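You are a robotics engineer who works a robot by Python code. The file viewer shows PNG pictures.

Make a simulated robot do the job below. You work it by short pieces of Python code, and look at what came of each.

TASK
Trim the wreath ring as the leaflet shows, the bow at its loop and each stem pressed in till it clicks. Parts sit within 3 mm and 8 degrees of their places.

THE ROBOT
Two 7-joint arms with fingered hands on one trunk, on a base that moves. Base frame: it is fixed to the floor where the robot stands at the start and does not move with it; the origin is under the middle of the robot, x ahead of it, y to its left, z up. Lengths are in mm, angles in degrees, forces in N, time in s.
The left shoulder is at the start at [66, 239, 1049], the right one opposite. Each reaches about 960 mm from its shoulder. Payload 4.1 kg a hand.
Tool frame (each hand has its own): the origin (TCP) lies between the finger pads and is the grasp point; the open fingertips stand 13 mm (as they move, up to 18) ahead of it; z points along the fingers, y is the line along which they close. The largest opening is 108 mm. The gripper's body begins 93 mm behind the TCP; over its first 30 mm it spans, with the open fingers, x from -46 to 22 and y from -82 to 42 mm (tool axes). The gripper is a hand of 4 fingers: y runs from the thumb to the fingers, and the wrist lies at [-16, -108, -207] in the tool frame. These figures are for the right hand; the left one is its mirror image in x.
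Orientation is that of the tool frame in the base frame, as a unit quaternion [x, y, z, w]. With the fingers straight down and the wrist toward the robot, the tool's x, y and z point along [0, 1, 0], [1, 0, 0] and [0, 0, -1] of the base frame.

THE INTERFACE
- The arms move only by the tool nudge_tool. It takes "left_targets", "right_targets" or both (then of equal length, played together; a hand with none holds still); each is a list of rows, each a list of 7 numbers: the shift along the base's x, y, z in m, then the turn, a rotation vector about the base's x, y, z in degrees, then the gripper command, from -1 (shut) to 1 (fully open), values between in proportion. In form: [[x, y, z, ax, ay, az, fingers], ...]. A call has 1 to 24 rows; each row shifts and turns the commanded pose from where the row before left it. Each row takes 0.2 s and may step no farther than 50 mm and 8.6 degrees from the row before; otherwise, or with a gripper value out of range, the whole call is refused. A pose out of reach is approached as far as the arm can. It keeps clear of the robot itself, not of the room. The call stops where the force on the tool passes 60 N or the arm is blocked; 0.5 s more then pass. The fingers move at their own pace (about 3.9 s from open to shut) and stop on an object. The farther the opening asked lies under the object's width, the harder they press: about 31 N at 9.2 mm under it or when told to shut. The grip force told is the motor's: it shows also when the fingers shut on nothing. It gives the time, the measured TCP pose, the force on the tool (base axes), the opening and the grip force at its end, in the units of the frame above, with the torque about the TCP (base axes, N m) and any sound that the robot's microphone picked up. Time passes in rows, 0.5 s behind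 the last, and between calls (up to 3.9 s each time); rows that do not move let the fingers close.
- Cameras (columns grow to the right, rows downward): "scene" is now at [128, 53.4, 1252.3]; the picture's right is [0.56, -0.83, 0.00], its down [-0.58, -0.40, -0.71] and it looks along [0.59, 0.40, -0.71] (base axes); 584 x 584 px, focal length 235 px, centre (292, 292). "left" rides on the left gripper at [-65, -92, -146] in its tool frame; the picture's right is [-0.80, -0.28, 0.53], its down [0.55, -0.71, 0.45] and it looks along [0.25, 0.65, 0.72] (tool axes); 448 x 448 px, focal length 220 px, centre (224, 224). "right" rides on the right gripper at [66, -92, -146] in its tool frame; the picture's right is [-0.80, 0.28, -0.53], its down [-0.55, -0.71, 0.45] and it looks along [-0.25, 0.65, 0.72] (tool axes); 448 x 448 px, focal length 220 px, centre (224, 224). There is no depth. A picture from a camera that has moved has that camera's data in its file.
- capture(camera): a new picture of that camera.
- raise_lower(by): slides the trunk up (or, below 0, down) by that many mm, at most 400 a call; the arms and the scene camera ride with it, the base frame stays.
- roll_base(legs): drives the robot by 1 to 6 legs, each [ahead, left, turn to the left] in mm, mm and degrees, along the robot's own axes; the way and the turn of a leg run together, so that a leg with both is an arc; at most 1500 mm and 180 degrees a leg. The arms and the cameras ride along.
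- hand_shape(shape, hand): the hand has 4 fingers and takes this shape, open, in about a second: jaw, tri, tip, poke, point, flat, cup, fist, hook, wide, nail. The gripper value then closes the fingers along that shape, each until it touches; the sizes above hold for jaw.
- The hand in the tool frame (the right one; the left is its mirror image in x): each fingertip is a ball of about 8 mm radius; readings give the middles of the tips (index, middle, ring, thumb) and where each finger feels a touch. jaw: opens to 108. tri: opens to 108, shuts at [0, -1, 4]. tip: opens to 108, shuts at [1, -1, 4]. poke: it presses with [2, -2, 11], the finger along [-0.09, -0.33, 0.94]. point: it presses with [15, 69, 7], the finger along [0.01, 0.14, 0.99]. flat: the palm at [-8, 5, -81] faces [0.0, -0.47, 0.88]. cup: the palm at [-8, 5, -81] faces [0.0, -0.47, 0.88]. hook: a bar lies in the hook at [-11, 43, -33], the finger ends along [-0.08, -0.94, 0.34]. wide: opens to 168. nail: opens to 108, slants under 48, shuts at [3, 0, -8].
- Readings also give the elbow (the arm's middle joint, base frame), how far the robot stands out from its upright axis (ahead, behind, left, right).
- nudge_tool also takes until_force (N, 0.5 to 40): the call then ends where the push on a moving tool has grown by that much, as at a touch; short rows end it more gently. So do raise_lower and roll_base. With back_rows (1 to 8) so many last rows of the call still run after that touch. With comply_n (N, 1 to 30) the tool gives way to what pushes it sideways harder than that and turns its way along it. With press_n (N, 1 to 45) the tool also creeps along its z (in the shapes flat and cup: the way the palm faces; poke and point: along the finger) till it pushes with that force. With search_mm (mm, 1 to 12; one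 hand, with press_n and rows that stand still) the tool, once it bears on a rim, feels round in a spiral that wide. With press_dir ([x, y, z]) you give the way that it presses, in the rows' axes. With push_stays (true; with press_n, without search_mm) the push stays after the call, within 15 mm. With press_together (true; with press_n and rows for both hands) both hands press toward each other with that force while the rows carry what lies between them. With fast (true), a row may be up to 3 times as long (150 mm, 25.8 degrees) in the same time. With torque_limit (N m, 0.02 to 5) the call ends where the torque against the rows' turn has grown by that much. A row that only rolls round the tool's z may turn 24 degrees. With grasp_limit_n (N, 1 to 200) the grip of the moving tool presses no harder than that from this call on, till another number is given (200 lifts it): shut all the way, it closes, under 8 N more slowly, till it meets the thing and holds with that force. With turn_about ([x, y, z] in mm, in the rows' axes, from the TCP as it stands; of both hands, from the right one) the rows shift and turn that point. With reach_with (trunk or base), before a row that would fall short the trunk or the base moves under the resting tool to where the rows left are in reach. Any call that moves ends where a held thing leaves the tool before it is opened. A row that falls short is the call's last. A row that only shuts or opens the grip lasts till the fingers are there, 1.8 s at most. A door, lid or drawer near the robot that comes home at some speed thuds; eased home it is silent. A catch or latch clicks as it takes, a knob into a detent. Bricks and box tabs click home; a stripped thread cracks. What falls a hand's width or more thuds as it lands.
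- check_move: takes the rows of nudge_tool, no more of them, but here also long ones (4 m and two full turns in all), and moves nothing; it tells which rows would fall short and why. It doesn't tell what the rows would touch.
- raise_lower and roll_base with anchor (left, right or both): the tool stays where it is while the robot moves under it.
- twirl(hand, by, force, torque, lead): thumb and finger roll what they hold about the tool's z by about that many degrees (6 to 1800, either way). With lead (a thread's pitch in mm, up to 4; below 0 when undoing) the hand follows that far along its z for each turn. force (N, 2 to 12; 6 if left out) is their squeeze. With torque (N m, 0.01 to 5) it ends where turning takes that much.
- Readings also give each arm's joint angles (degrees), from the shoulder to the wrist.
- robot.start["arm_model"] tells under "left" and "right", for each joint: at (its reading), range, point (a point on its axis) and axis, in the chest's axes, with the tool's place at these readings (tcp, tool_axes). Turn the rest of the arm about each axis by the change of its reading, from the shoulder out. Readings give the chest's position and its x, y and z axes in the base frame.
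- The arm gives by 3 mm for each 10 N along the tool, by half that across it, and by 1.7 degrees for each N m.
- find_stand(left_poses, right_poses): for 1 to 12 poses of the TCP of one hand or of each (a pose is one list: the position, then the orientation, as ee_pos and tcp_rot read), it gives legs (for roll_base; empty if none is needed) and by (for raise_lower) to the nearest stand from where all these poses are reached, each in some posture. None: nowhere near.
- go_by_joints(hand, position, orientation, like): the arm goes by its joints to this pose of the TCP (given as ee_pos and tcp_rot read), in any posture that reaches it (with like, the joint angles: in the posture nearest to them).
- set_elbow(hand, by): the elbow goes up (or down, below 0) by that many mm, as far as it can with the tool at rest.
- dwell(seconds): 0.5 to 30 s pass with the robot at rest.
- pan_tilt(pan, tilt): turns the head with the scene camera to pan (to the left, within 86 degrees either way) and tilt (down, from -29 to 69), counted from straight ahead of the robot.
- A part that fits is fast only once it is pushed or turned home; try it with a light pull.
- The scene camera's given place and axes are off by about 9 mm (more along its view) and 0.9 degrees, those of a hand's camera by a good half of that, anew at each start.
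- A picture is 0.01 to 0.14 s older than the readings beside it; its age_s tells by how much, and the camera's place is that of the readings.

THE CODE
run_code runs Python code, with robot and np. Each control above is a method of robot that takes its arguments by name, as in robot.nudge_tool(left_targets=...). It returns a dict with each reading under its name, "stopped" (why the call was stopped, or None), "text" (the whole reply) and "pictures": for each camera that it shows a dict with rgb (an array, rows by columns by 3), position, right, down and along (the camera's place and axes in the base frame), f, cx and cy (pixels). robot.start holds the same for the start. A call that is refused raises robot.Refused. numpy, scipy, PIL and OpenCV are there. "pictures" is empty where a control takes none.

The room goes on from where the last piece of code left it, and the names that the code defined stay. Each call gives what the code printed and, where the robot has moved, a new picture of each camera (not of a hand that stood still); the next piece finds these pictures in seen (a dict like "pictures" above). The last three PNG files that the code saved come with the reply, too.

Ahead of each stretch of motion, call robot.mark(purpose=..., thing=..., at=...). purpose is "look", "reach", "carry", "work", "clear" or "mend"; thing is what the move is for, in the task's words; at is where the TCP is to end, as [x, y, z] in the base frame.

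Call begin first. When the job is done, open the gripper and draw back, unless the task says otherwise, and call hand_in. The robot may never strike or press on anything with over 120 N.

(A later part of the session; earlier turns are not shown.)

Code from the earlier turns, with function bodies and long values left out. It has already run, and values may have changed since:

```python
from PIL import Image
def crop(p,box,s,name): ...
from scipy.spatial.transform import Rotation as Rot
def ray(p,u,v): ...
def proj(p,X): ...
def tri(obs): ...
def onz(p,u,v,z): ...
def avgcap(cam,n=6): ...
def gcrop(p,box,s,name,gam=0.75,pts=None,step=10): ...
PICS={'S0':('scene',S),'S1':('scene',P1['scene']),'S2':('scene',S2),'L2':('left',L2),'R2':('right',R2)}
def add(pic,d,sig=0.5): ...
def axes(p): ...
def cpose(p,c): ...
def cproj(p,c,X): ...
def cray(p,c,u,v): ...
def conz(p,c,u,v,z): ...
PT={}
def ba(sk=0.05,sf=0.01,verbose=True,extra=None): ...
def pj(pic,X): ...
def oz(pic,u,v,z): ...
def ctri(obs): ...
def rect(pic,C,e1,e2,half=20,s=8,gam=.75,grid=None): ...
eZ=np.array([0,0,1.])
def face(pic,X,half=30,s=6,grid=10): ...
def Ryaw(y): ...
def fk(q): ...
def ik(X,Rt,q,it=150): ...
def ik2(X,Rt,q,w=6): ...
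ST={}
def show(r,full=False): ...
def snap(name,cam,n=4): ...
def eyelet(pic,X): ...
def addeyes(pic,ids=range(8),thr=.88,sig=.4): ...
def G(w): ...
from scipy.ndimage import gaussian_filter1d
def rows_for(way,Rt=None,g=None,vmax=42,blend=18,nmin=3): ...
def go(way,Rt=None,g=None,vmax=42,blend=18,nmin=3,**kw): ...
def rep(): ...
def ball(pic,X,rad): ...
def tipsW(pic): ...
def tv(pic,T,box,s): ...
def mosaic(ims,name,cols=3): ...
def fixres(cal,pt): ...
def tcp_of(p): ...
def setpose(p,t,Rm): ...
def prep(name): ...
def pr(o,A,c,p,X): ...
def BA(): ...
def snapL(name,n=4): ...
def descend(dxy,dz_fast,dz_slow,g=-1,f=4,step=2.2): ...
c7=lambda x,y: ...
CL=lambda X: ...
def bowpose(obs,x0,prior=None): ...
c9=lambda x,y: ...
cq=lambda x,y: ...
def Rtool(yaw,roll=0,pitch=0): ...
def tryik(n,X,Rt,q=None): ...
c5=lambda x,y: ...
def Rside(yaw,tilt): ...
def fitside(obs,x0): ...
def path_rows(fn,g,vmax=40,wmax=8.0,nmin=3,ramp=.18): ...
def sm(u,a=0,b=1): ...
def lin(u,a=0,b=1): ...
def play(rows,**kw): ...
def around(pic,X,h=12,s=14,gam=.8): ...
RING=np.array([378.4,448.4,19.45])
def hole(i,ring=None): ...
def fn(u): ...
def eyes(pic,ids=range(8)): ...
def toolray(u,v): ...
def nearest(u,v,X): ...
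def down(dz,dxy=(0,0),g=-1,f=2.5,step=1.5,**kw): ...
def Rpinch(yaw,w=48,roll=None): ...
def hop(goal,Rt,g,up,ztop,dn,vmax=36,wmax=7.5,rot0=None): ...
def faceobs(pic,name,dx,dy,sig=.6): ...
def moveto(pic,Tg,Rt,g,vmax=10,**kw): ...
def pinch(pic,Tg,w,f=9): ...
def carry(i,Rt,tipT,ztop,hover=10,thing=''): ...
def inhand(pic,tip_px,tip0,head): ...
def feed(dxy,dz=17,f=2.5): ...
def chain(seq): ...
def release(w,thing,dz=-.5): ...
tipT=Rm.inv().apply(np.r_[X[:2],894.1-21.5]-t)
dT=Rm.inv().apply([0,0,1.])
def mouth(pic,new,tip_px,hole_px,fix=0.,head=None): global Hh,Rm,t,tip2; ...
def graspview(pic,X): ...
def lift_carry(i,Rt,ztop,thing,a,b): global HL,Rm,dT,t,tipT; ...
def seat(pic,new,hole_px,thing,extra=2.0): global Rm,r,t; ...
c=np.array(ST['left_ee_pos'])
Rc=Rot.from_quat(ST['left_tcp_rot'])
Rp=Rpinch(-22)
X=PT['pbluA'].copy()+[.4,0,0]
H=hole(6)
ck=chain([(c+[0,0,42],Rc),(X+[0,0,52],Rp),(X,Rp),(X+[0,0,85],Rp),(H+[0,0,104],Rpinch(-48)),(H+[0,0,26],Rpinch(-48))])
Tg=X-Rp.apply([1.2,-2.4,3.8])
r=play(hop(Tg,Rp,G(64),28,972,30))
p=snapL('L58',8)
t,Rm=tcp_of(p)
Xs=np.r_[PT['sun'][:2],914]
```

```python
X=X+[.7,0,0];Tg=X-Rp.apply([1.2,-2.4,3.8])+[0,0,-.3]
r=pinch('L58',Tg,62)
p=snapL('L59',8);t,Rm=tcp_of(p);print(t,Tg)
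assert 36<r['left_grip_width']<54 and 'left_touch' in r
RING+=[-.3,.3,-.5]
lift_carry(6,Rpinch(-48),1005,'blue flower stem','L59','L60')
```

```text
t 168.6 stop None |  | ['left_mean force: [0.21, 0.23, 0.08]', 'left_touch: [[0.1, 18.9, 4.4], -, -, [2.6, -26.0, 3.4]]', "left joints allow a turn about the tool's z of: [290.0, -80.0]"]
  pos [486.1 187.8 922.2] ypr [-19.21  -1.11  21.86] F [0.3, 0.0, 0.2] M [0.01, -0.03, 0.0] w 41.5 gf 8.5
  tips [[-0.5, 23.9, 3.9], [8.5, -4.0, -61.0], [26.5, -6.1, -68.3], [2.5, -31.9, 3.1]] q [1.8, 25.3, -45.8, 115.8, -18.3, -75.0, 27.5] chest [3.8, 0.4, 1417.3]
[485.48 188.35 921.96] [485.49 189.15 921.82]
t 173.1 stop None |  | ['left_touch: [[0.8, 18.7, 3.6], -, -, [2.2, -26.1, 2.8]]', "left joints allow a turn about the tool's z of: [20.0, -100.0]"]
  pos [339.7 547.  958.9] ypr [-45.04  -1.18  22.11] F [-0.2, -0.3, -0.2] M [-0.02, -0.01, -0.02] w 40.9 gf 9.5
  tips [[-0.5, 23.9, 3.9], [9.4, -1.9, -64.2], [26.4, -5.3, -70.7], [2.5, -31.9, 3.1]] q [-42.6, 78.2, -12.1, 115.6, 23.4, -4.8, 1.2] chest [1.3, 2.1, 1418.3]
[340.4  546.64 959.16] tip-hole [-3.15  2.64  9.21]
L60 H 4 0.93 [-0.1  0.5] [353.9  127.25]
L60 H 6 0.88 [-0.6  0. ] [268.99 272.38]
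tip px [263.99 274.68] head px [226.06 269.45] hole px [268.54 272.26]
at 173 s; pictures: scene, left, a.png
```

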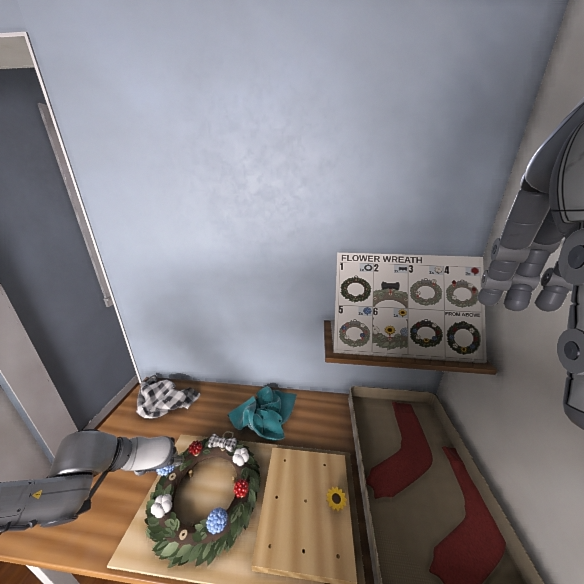

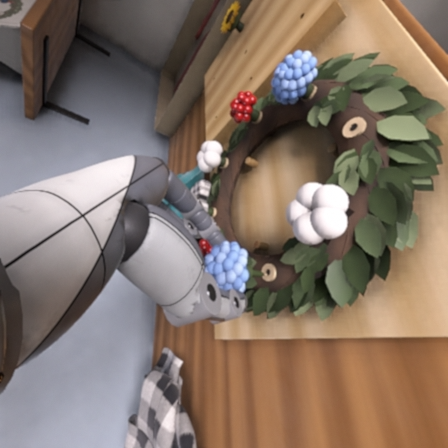

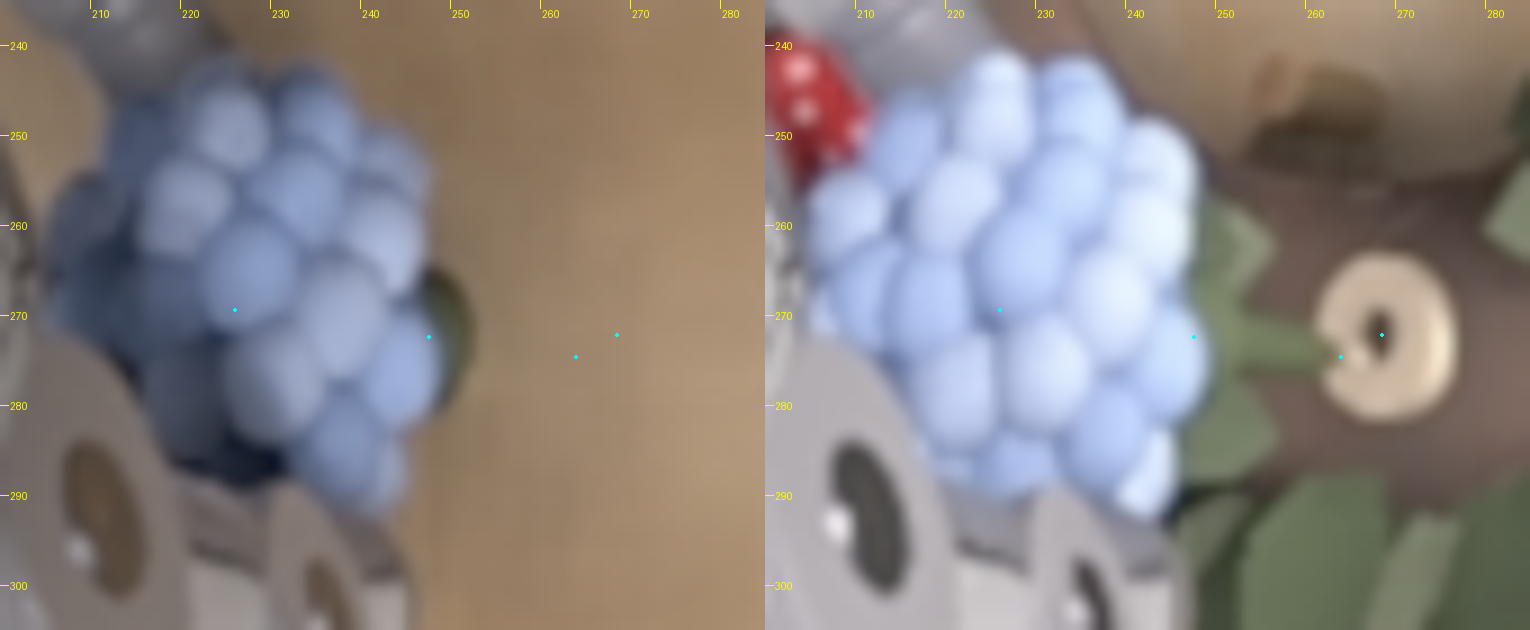

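```python
mouth('L60','L61',(264.2,274.0),(268.3,272.2),head=tipT+HL*dT)
```

```text
tip [-15.89  -3.19  46.76] shift(world) [-0.11 -0.68 -0.  ] tilt fix [0.76 0.07 0.  ]
hole [344.56 548.21 900.6 ]
t 174.4 stop None |  | ['left_touch: [[-0.3, 19.3, 3.9], -, -, [2.3, -25.5, 2.6]]', "left joints allow a turn about the tool's z of: [20.0, -100.0]"]
  pos [345.1 544.  954. ] ypr [-45.04  -1.18  22.11] F [-0.7, 0.2, -0.8] M [-0.02, 0.03, 0.01] w 40.9 gf 9.2
  tips [[-0.5, 23.9, 3.9], [9.4, -1.9, -64.2], [26.4, -5.3, -70.7], [2.5, -31.9, 3.1]] q [-40.6, 77.7, -13.7, 115.2, 23.4, -5.5, 1.1] chest [1.4, 1.9, 1418.2]
[345.78 543.6  953.82] tip-hole [ 1.74 -1.03  3.87] px [264.2 274. ] [268.09 275.82]
L61 H 4 0.93 [0.2 0.6] [356.99 125.45]
L61 H 6 0.88 [-0.2 -0.1] [268.52 275.83]
at 174 s; pictures: scene, left, a.png
```

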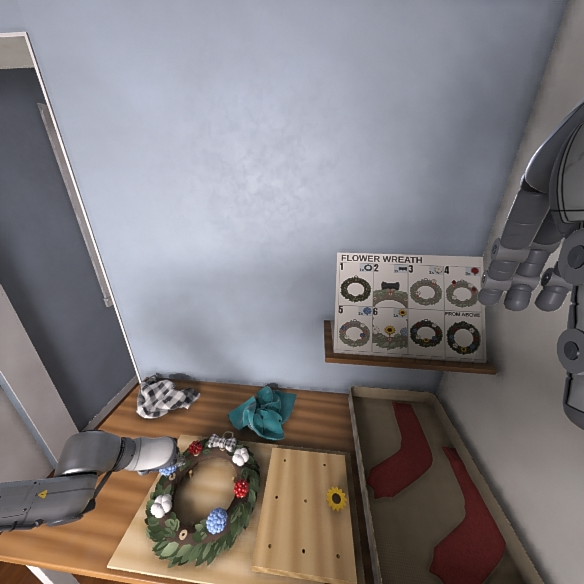

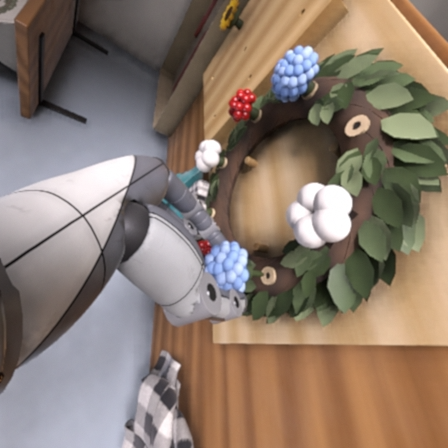

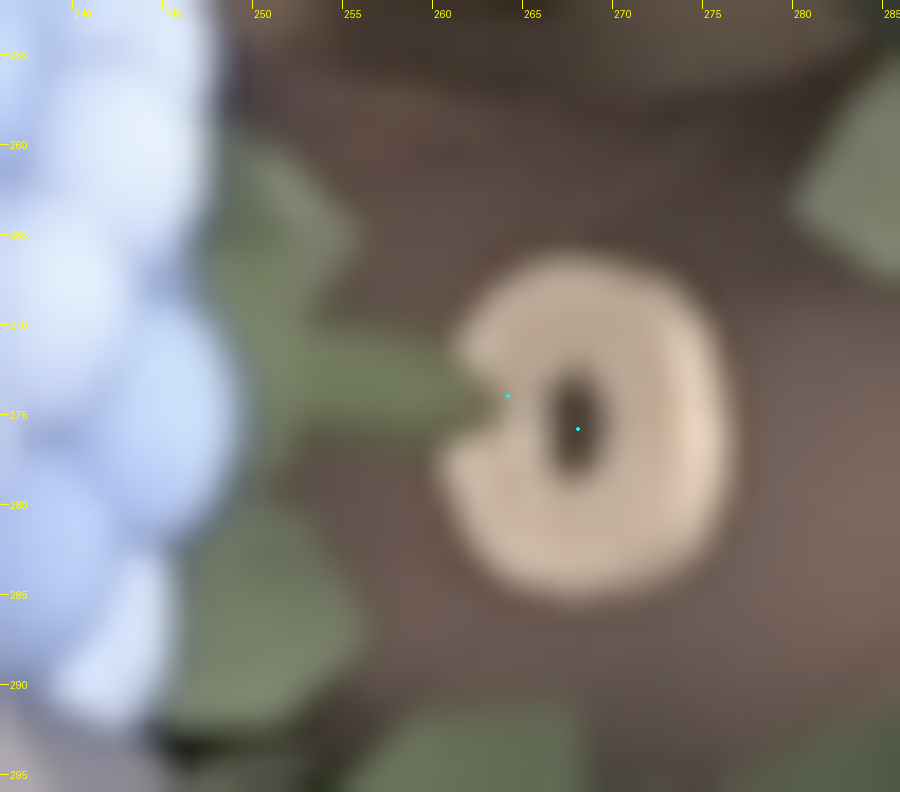

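```python
print(seat('L61','L62',(268.0,275.5),'blue flower stem'))
```

```text
corr [-1.56  0.77 -3.87]
t 177.1 stop None |  | ['left_touch: [[-0.4, 19.3, 3.9], -, -, [1.9, -26.8, 3.5]]', "left joints allow a turn about the tool's z of: [20.0, -90.0]"]
  pos [343.9 544.1 931.8] ypr [-44.94  -1.2   22.1 ] F [0.3, -1.0, -0.5] M [-0.06, -0.06, 0.03] w 40.9 gf 8.8
  tips [[0.1, 24.7, 3.1], [9.4, -1.9, -64.2], [26.4, -5.3, -70.7], [2.5, -31.9, 3.1]] q [-37.5, 75.5, -17.3, 112.4, 23.0, -4.6, -0.4] chest [1.6, 1.8, 1418.2]
t 178.8 stop None |  | ['left_touch: [[0.0, 20.9, 4.1], -, -, [1.2, -25.1, 2.4]]', "left joints allow a turn about the tool's z of: [20.0, -90.0]", 'heard: snap']
  pos [344.5 544.  927.3] ypr [-45.04  -1.18  22.11] F [1.6, -0.7, 4.6] M [0.01, 0.02, -0.04] w 40.0 gf 9.1
  tips [[0.1, 24.7, 3.1], [9.4, -1.9, -64.2], [26.4, -5.3, -70.7], [3.1, -31.7, 3.7]] q [-36.8, 75.0, -18.0, 111.8, 22.8, -4.6, -0.7] chest [3.2, 2.0, 1418.8]
depth 22.746506248660467 snap True
t 180.3 stop None |  | ['left_mean force: [0.38, -0.12, -2.29]', 'left_touch: [[0.2, 20.1, 3.2], -, -, [1.4, -25.0, 2.7]]', "left joints allow a turn about the tool's z of: [20.0, -90.0]"]
  pos [343.8 545.2 928.2] ypr [-45.03  -1.13  22.01] F [-0.3, -0.3, -2.1] M [0.01, -0.01, -0.02] w 40.0 gf 8.6
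  tips [[0.1, 24.7, 3.1], [9.4, -1.9, -64.2], [26.4, -5.3, -70.7], [3.1, -31.7, 3.7]] q [-37.3, 75.2, -17.6, 112.2, 22.8, -4.8, -0.5] chest [2.5, 3.4, 1418.7]
True
at 180 s; pictures: scene, left, a.png
```

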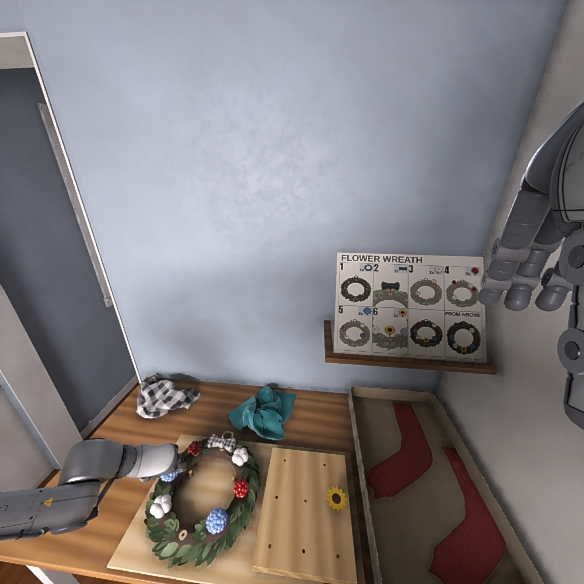

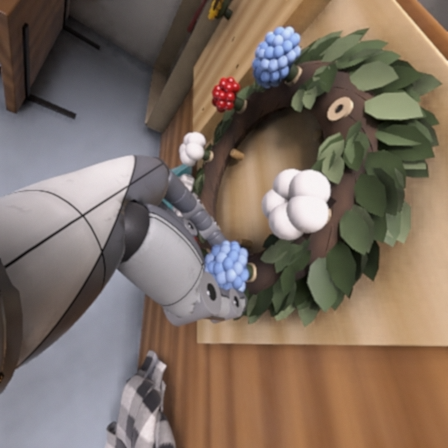

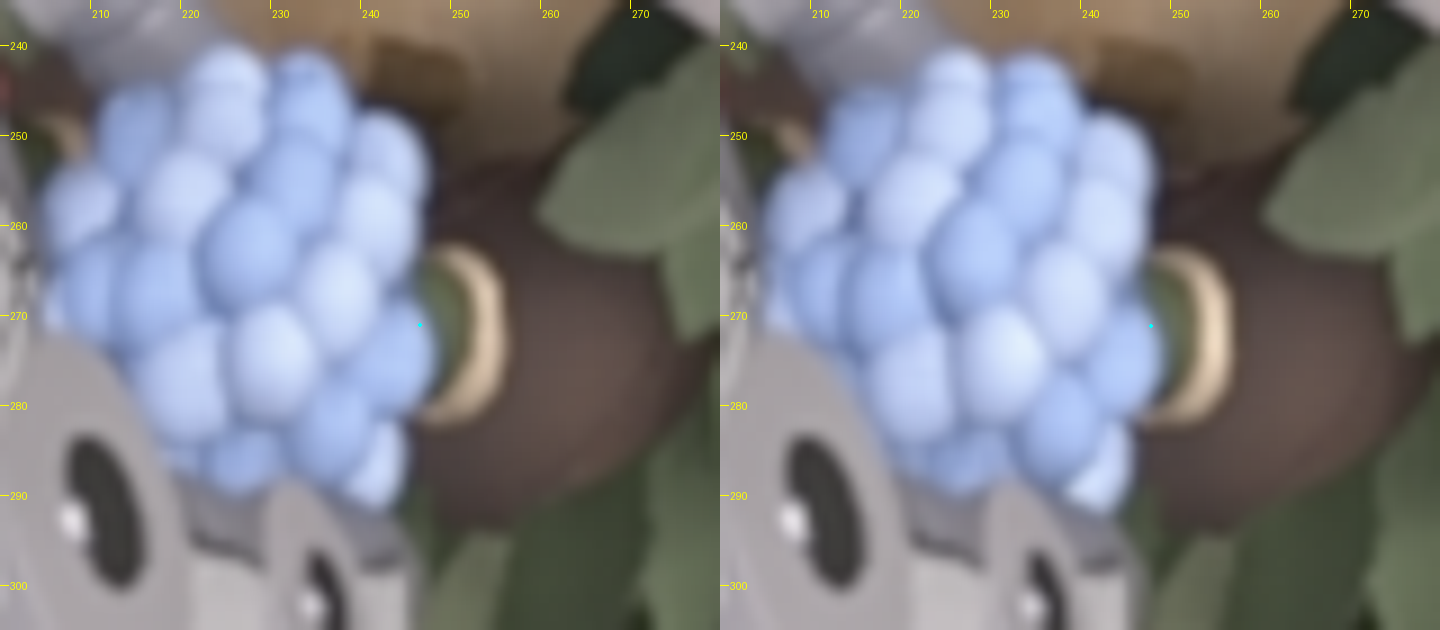

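```python
c=np.array(ST['left_ee_pos']);Rc=Rot.from_quat(ST['left_tcp_rot'])
Rp=Rpinch(-5);X=np.r_[PT['sun'][:2]+[1.6,.6],918.];H=hole(4)
ck=chain([(c+[0,0,45],Rc),(X+[0,0,55],Rp),(X,Rp),(X+[0,0,60],Rp),(np.array([440,290,1003]),Rp),(np.array([400,400,1003]),Rp),(np.array([340,428,975]),Rp),(H+[0,-3,68],Rp),(H+[0,-3,25],Rp)]);print(ck);assert ck.startswith('every')
r=release(64,'blue flower stem',-1.5)
assert r['left_grip_width']>58
Tg=X-Rp.apply([1.2,-2.4,3.8])
robot.mark(purpose='reach',thing='sunflower stem',at=Tg.tolist())
r=play(hop(Tg,Rp,lambda s:G(64) if s<40 else G(70),28,974,30))
p=snapL('L63',8);t,Rm=tcp_of(p);print(t,Tg);snap('S63','scene',8);prep('S63');eyes('S63')
graspview('L63',X)
```

```text
every row is in reach
t 182.1 stop None |  | ["left joints allow a turn about the tool's z of: [20.0, -90.0]"]
  pos [344.3 545.9 927.7] ypr [-44.94  -1.2   22.1 ] F [-0.8, 0.4, 0.0] M [0.03, -0.01, -0.04] w 67.5 gf 0.1
  tips [[-0.6, 38.8, 5.1], [8.8, -3.8, -50.0], [26.8, -7.1, -60.1], [3.6, -40.1, 3.1]] q [-37.0, 75.2, -17.8, 111.9, 22.9, -4.6, -0.6] chest [2.4, 3.1, 1418.7]
t 187.3 stop None |  | ["left joints allow a turn about the tool's z of: [270.0, -50.0]"]
  pos [516.3 117.  920.5] ypr [-2.73 -0.88 21.78] F [0.2, 0.2, -0.6] M [-0.01, 0.02, 0.0] w 72.2 gf 0.1
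  tips [[-0.3, 42.4, 5.1], [8.8, -3.8, -50.0], [26.7, -8.2, -59.8], [5.6, -43.5, 3.2]] q [11.3, 12.4, -50.1, 102.5, -25.4, -89.1, 42.3] chest [4.2, 0.0, 1419.7]
[516.48 117.38 920.69] [518.53 119.03 921.12]
S63 H 4 0.95 [-1.4  1.4] [182.05 535.07]
at 187 s; pictures: scene, left, a.png
```

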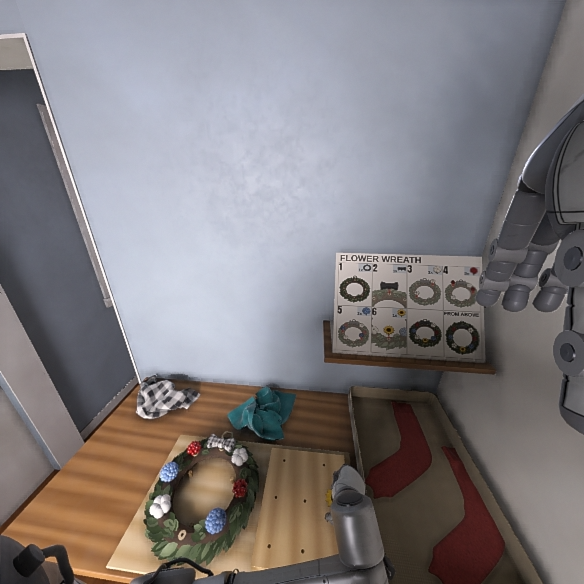

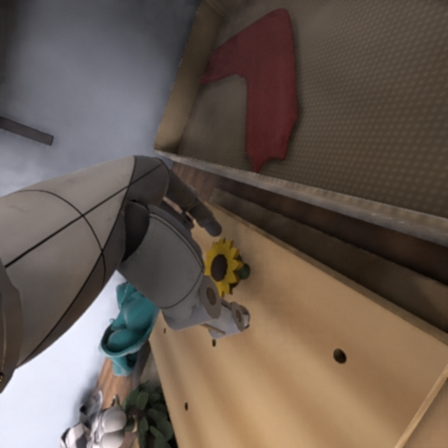

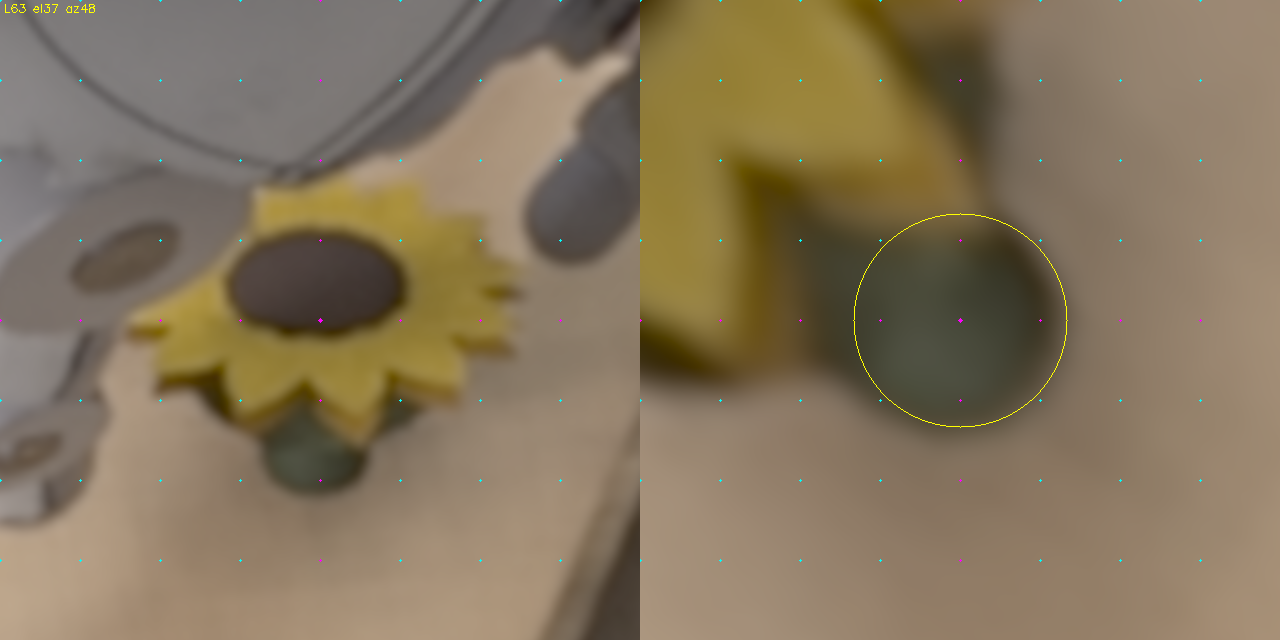

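```python
X=X+[-.1,.8,0];Tg=X-Rp.apply([1.2,-2.4,3.8])+[0,0,-.3]
r=pinch('L63',Tg,66)
p=snapL('L64',8);t,Rm=tcp_of(p);print(t,Tg)
graspview('L64',X)
```

```text
t 189.8 stop None |  | ['left_mean force: [0.14, 0.01, -0.2]', 'left_touch: [[0.2, 21.8, -0.7], -, -, [2.2, -28.2, 1.0]]', "left joints allow a turn about the tool's z of: [270.0, -60.0]"]
  pos [518.7 120.2 920.2] ypr [-2.71 -0.8  21.86] F [-0.8, -1.0, 0.0] M [0.0, 0.0, -0.01] w 42.5 gf 8.8
  tips [[0.7, 24.6, 4.6], [9.2, -4.7, -60.1], [26.6, -7.5, -67.7], [3.0, -34.2, 2.7]] q [11.4, 12.6, -49.7, 102.6, -25.1, -89.0, 42.1] chest [4.2, 0.1, 1419.7]
[518.94 120.43 920.57] [518.43 119.83 920.82]
at 190 s; pictures: scene, left, a.png
```

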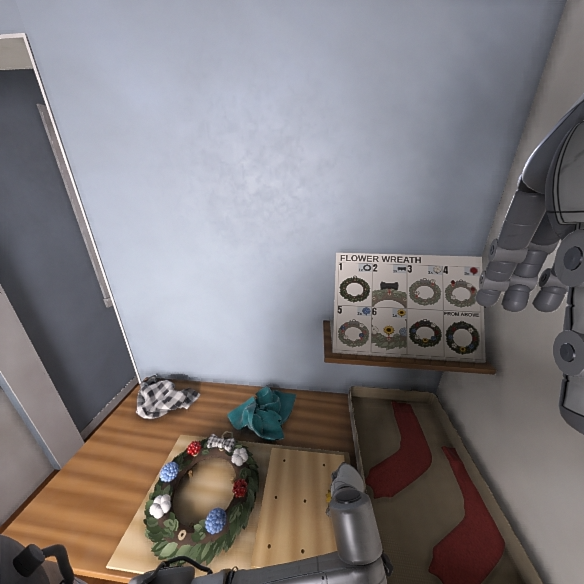

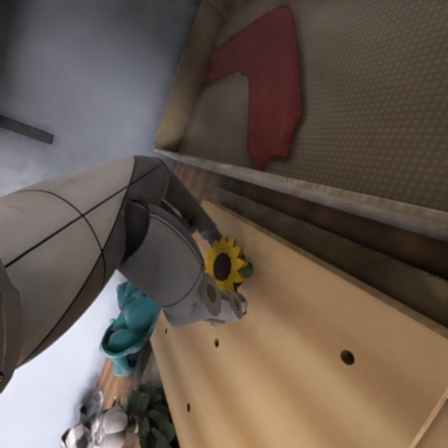

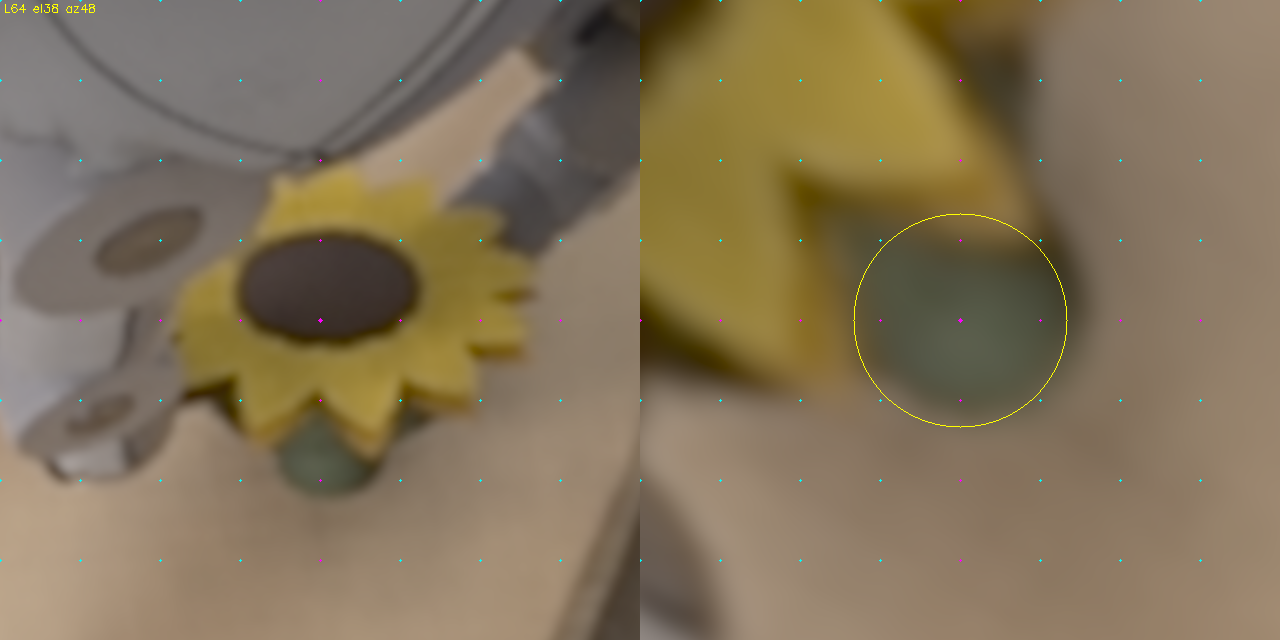

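```python
robot.mark(purpose='mend',thing='sunflower stem',at=(t+[0,0,4.5]).tolist())
r=robot.nudge_tool(left_targets=[[0,0,0,0,0,0,G(60)]]);show(r)
ax=np.cross(Ryaw(-5).apply([0,1,0]),eZ)
r=robot.nudge_tool(left_targets=[[.0001,-.0003,.0023,*map(float,ax*1.1),G(60)]]*2+[[0,0,0,0,0,0,-1]]*3,grasp_limit_n=9);show(r)
p=snapL('L65',8);t,Rm=tcp_of(p);print(t)
print([ (t+Rm.apply(np.array(r['left_touch'][i],float))).round(1) for i in (0,3)],(t+Rm.apply(p['tips']))[[0,3]])
graspview('L65',X)
```

```text
t 191.4 stop None |  | ['left_mean force: [0.01, -0.02, 0.15]', "left joints allow a turn about the tool's z of: [270.0, -60.0]"]
  pos [518.9 120.1 920.3] ypr [-2.73 -0.88 21.78] F [0.0, 0.5, -0.4] M [0.0, -0.02, 0.03] w 62.9 gf 0.2
  tips [[0.1, 37.7, 4.3], [8.6, -4.0, -51.2], [27.0, -8.5, -60.0], [3.6, -37.8, 2.5]] q [11.4, 12.6, -49.7, 102.6, -25.1, -89.0, 42.1] chest [4.2, 0.1, 1419.7]
t 194.2 stop None |  | ['left_mean force: [0.01, 0.26, 0.79]', 'left_touch: [[-1.3, 21.7, 4.2], -, -, [0.9, -28.0, 3.8]]', "left joints allow a turn about the tool's z of: [280.0, -60.0]"]
  pos [520.2 119.4 926.4] ypr [-2.64 -3.05 21.51] F [-0.4, 0.3, 1.0] M [0.02, 0.02, -0.01] w 43.6 gf 9.0
  tips [[0.9, 27.1, 4.3], [9.1, -5.1, -60.2], [26.8, -6.0, -69.9], [2.9, -33.2, 2.7]] q [10.9, 13.0, -50.1, 103.3, -26.8, -88.0, 43.1] chest [4.1, 0.1, 1419.7]
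[520.22 119.29 926.56]
[array([542.1, 118.6, 923.4]), array([492.6, 122.8, 921.9])] [[547.55 120.47 924.36]
 [487.34 124.47 923.33]]
at 194 s; pictures: scene, left, a.png
```

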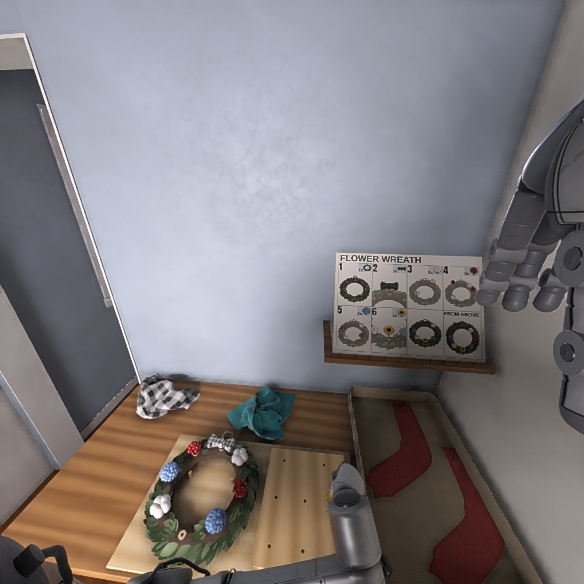

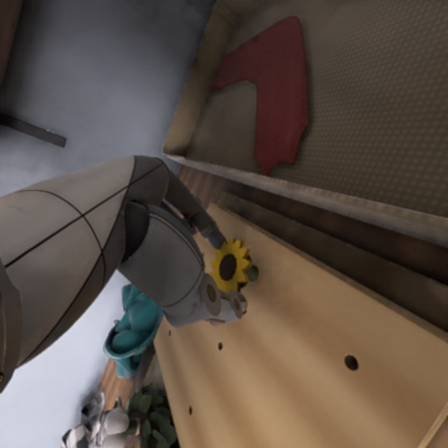

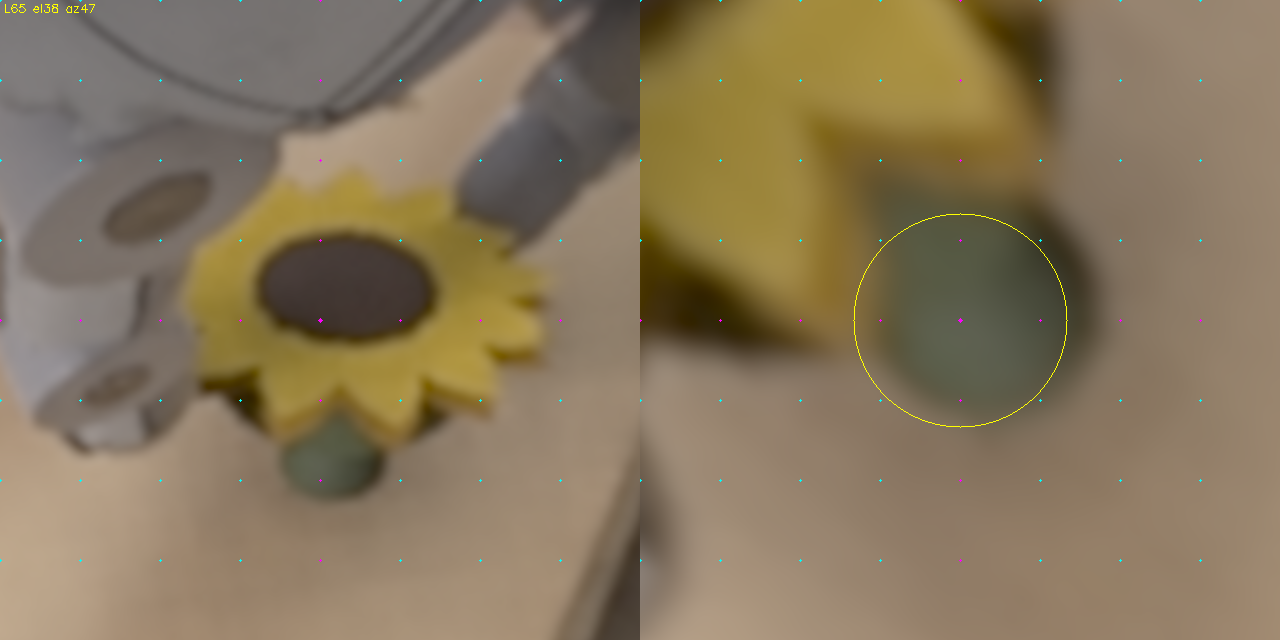

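```python
Xn=X+[.9,-1.5,0]
tipT=Rm.inv().apply(np.r_[Xn[:2],894.1-21.5]+[-.9,.9,0]-t);dT=Rm.inv().apply([0,0,1.])
robot.mark(purpose='carry',thing='sunflower stem',at=(hole(4)+[0,0,32]).tolist())
r=go([np.array(ST['left_ee_pos'])+[0,0,14]],None,-1,vmax=7)
p=snapL('L66',8);t,Rm=tcp_of(p)
mosaic([gcrop(PICS[k][1],(200,225,280,305),9,None,gam=.6,pts=[CL(tipT)]) for k in ('L65','L66')],'a.png',2)
```

```text
t 195.3 stop None |  | ['left_touch: [[-1.7, 21.7, 6.3], -, -, [1.0, -27.4, 2.2]]', "left joints allow a turn about the tool's z of: [280.0, -60.0]"]
  pos [519.5 118.5 939.2] ypr [-2.64 -3.05 21.51] F [0.0, 0.0, -0.1] M [0.0, -0.01, -0.02] w 43.6 gf 8.8
  tips [[-0.4, 25.9, 3.9], [9.0, -1.6, -64.0], [28.9, -5.0, -70.4], [2.9, -33.2, 2.7]] q [11.3, 12.7, -49.7, 105.1, -26.6, -89.8, 41.8] chest [4.3, 0.1, 1419.7]
at 195 s; pictures: scene, left, a.png
```

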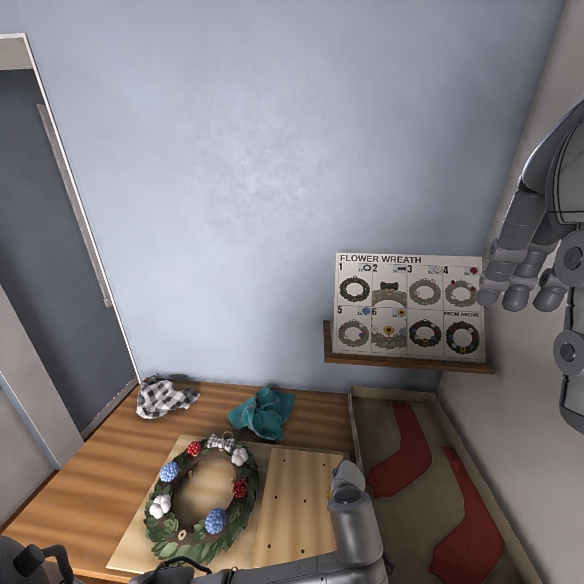

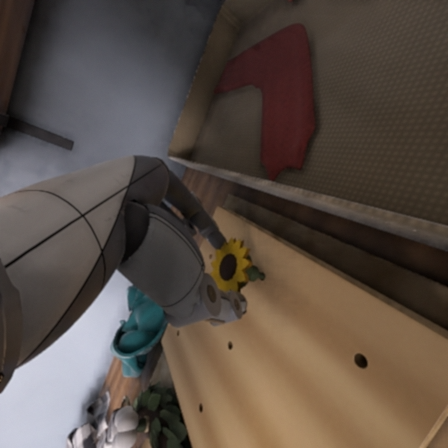

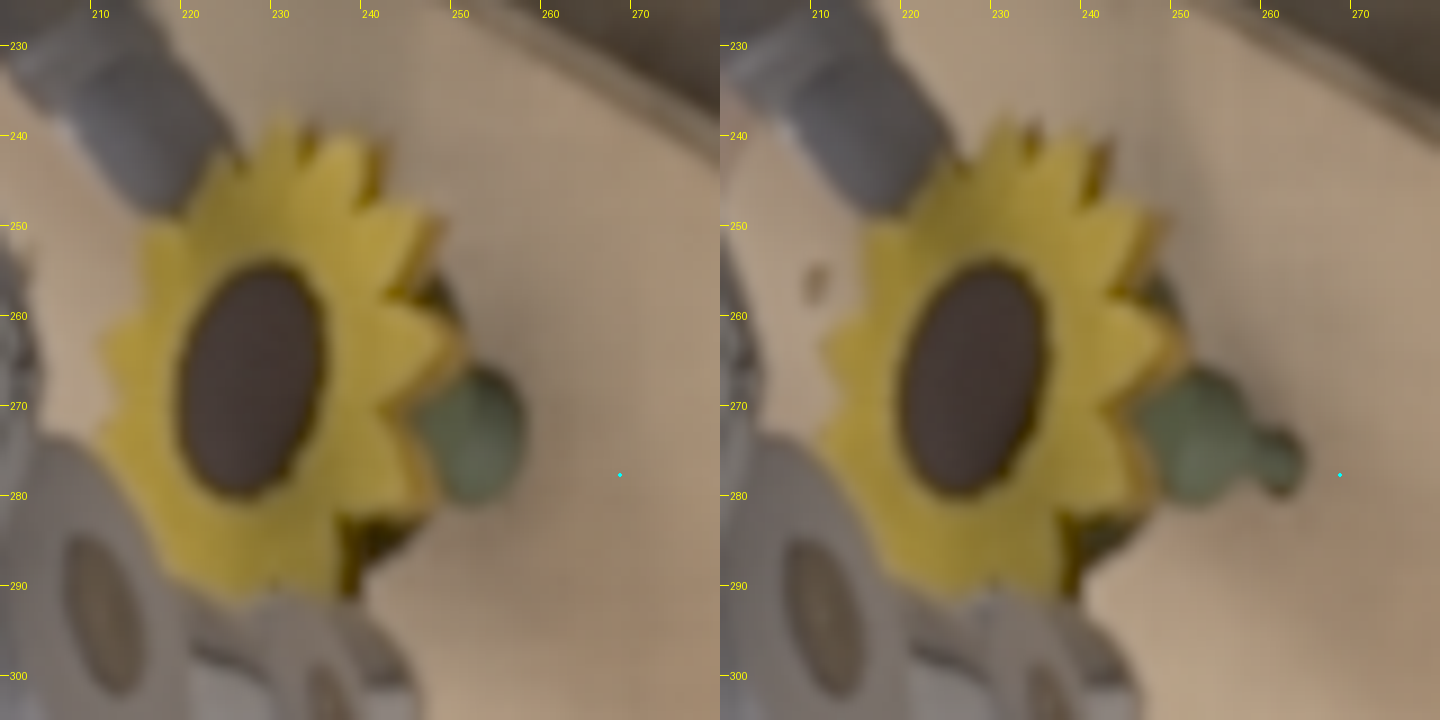

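```python
headT=nearest(227.8,267.4,np.array([-.3,-3,3.3]))
tipT,rv=inhand('L66',(268.6,277.8),tipT,headT)
Rt=Rot.from_rotvec(rv*.9)*Rm
RING+=[-.9,1.0,0]
goal=hole(4)+[0,0,10]-Rt.apply(tipT)
c=np.array(ST['left_ee_pos']);Rc=Rot.from_quat(ST['left_tcp_rot'])
pts=np.array([c,c+[0,0,24],[505,150,985],[445,285,1008],[402,392,1008],[335,427,978],goal+[8,2,8],goal])
s=np.r_[0,np.cumsum(np.linalg.norm(np.diff(pts,axis=0),axis=1))];N=400;uu=np.linspace(0,1,N);ss=uu*s[-1]
P_=np.stack([np.interp(ss,s,pts[:,k]) for k in range(3)],1)
E=np.vstack([2*P_[0]-P_[:0:-1],P_,2*P_[-1]-P_[-2::-1]]);P_=gaussian_filter1d(E,8/(s[-1]/N),axis=0)[N-1:2*N-1]
v=np.minimum(34,np.minimum(9+.22*ss,8+.3*(s[-1]-ss)));cs=np.r_[0,np.cumsum(np.diff(ss)/v[1:])];n=int(min(24,np.ceil(cs[-1])))
u=np.interp(np.linspace(0,cs[-1],n+1),cs,uu);Pn=np.stack([np.interp(u,uu,P_[:,k]) for k in range(3)],1);a=lin(u,.1,.8)
rvd=(Rt*Rm.inv()).as_rotvec(degrees=True)
r=play([[*map(float,(Pn[i+1]-Pn[i])/1000),*map(float,rvd*(a[i+1]-a[i])),-1] for i in range(n)])
p=snapL('L67',8);t,Rm=tcp_of(p);print(t,'tip-hole',t+Rm.apply(tipT)-hole(4));eyes('L67')
mosaic([gcrop(PICS[k][1],(205,235,290,305),9,None,gam=.7,pts=[CL(tipT),CL(headT),pj('L67',hole(4))]) for k in ('L66','L67')],'a.png',2)
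```

```text
tip [-17.21  -6.87  50.91] shift(world) [ 0.18  0.28 -0.  ] tilt fix [-2.39 -1.91 -0.  ]
t 200.4 stop None |  | ['left_touch: [[-2.0, 21.2, 5.6], -, -, [1.3, -27.9, 2.9]]', "left joints allow a turn about the tool's z of: [280.0, -70.0]"]
  pos [281.4 416.3 965.4] ypr [-2.53 -5.07 19.76] F [0.0, 0.3, 1.0] M [0.0, -0.01, -0.03] w 43.6 gf 9.0
  tips [[-0.4, 25.9, 3.9], [9.0, -1.6, -64.0], [28.9, -5.0, -70.4], [3.7, -33.9, 2.3]] q [-43.5, 42.5, -17.8, 135.7, -22.3, -52.2, 38.4] chest [2.9, 1.5, 1418.8]
[281.64 415.98 965.02] tip-hole [ 1.47  1.26 10.3 ]
L67 H 4 0.89 [-0.3 -1.6] [278.39 279.32]
at 200 s; pictures: scene, left, a.png
```

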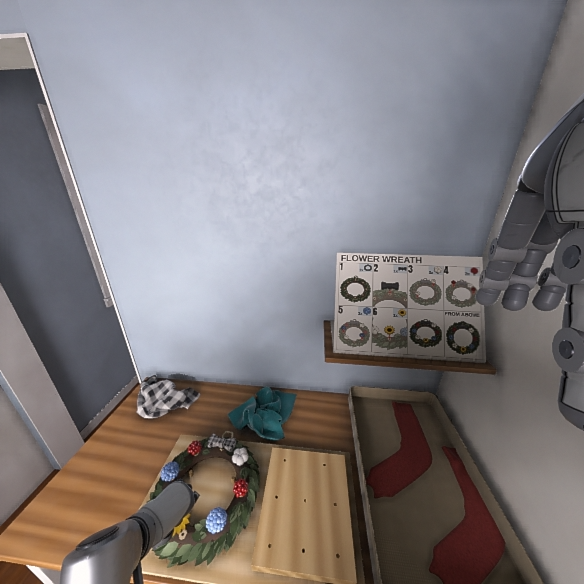

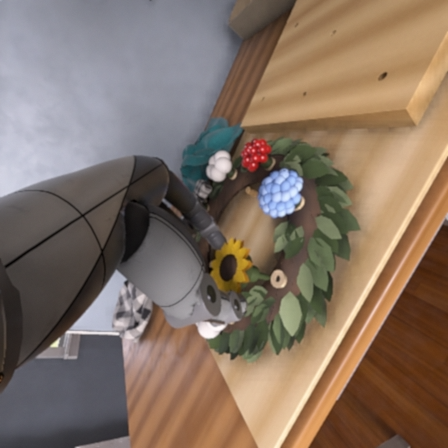

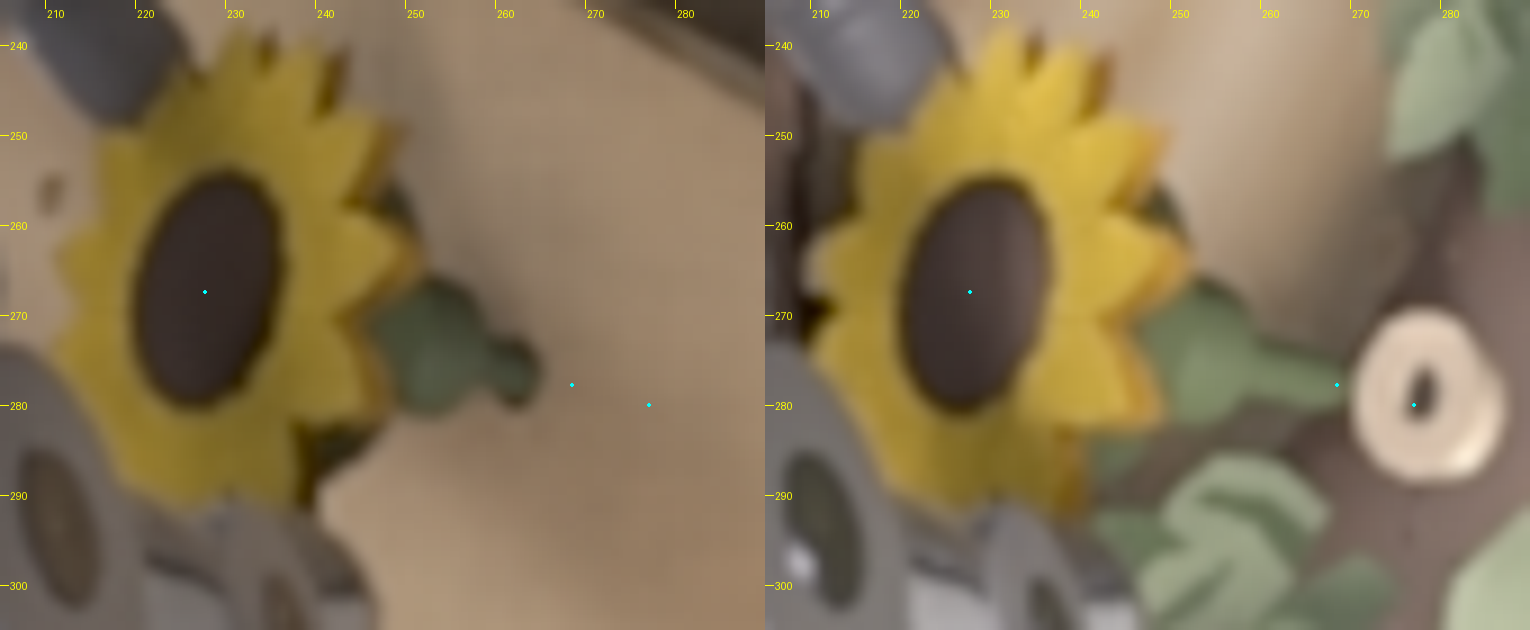

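```python
mouth('L67','L68',(269.2,278.3),(277.9,278.8),head=headT)
```

```text
tip [-17.58  -7.7   50.69] shift(world) [-0.85 -0.38  0.  ] tilt fix [-0.24 -0.83 -0.  ]
hole [278.66 414.56 900.6 ]
t 201.7 stop None |  | ['left_touch: [[-1.9, 21.1, 5.9], -, -, [1.0, -28.2, 2.7]]', "left joints allow a turn about the tool's z of: [290.0, -70.0]"]
  pos [282.4 413.6 957.2] ypr [-2.55 -5.15 19.84] F [0.3, -0.5, 0.1] M [-0.01, 0.0, 0.02] w 43.6 gf 8.7
  tips [[-0.4, 25.9, 3.9], [9.0, -1.6, -64.0], [28.9, -5.0, -70.4], [3.7, -33.9, 2.3]] q [-43.0, 41.5, -18.4, 134.3, -23.2, -51.5, 38.4] chest [2.8, 1.4, 1418.8]
[282.38 414.24 956.92] tip-hole [0.94 0.56 2.2 ] px [269.2 278.3] [271.52 279.14]
at 202 s; pictures: scene, left, a.png
```

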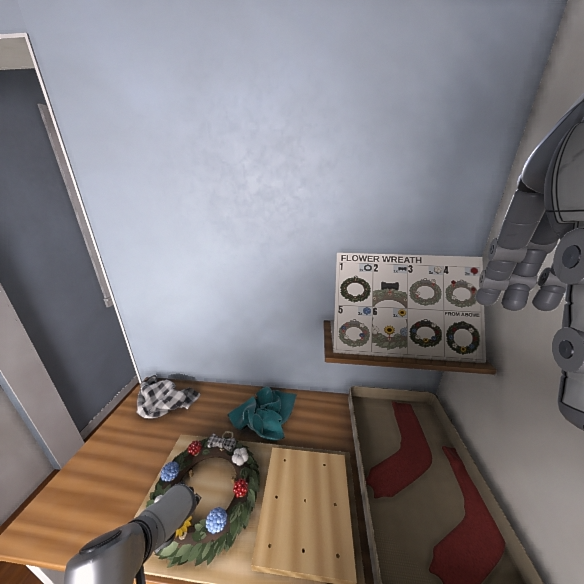

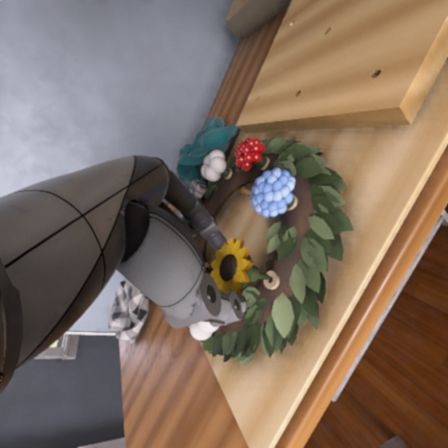

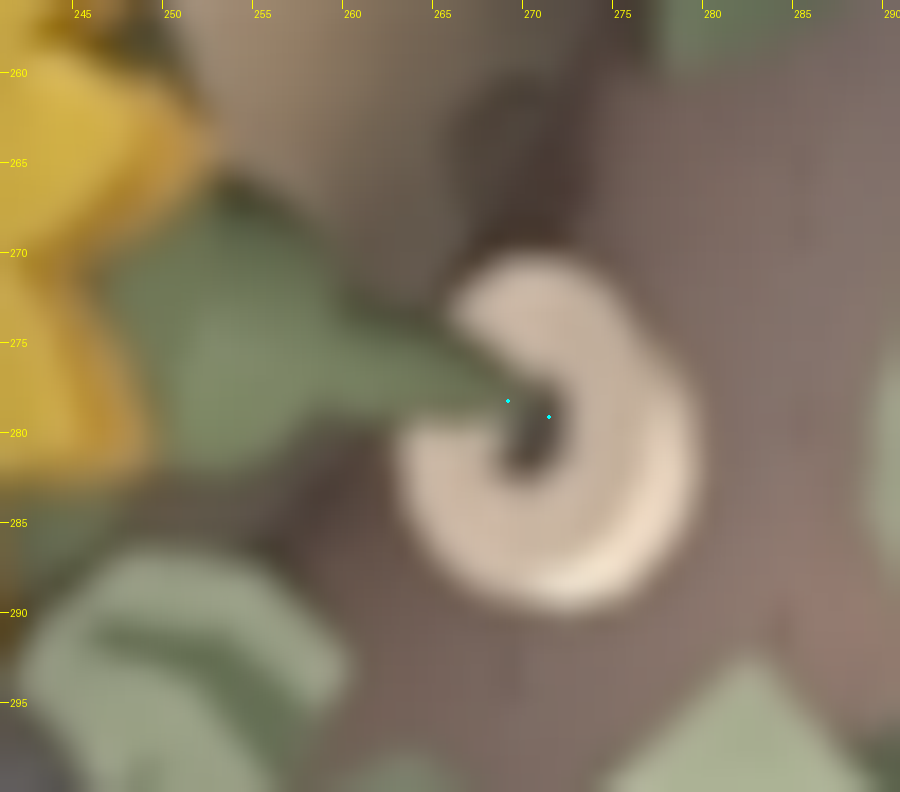

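```python
print(seat('L68','L69',(270.6,279.8),'sunflower stem'))
```

```text
corr [-0.81  0.7  -2.2 ]
t 204.2 stop None |  | ['left_touch: [[-2.3, 22.4, 5.1], -, -, [0.5, -28.3, 3.1]]', "left joints allow a turn about the tool's z of: [290.0, -60.0]"]
  pos [280.9 415.  938.8] ypr [-2.55 -5.15 19.84] F [1.6, 0.4, 0.3] M [0.01, -0.11, -0.03] w 43.8 gf 9.0
  tips [[-1.3, 26.8, 4.0], [9.0, -1.6, -64.0], [28.9, -5.0, -70.4], [3.7, -33.9, 2.3]] q [-42.8, 39.6, -18.7, 131.2, -24.8, -48.8, 38.5] chest [3.0, 1.4, 1418.8]
t 206.1 stop None |  | ['left_touch: [[-2.0, 21.4, 4.9], -, -, [1.4, -27.4, 3.2]]', "left joints allow a turn about the tool's z of: [300.0, -60.0]", 'heard: snap']
  pos [280.5 415.5 932.6] ypr [-2.55 -5.15 19.84] F [0.0, 1.6, 4.3] M [-0.01, 0.02, 0.0] w 43.8 gf 9.4
  tips [[0.2, 26.1, 3.1], [9.0, -1.6, -64.0], [28.9, -5.0, -70.4], [3.7, -33.9, 2.3]] q [-42.6, 39.1, -18.6, 129.9, -25.1, -47.9, 38.6] chest [2.8, 1.2, 1418.8]
depth 21.697361908428434 snap True
t 207.6 stop None |  | ['left_mean force: [0.0, -0.44, -1.59]', 'left_touch: [[-1.3, 21.6, 5.8], -, -, [1.0, -28.5, 2.7]]', "left joints allow a turn about the tool's z of: [290.0, -60.0]"]
  pos [279.8 416.  934.4] ypr [-2.55 -5.15 19.84] F [-0.3, -0.5, -2.0] M [0.03, -0.04, -0.02] w 43.5 gf 9.0
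  tips [[-0.7, 26.4, 4.4], [9.0, -1.6, -64.0], [28.9, -5.0, -70.4], [3.7, -33.9, 2.3]] q [-42.8, 39.4, -18.5, 130.4, -24.8, -48.1, 38.6] chest [2.8, 1.5, 1418.8]
True
at 208 s; pictures: scene, left, a.png
```

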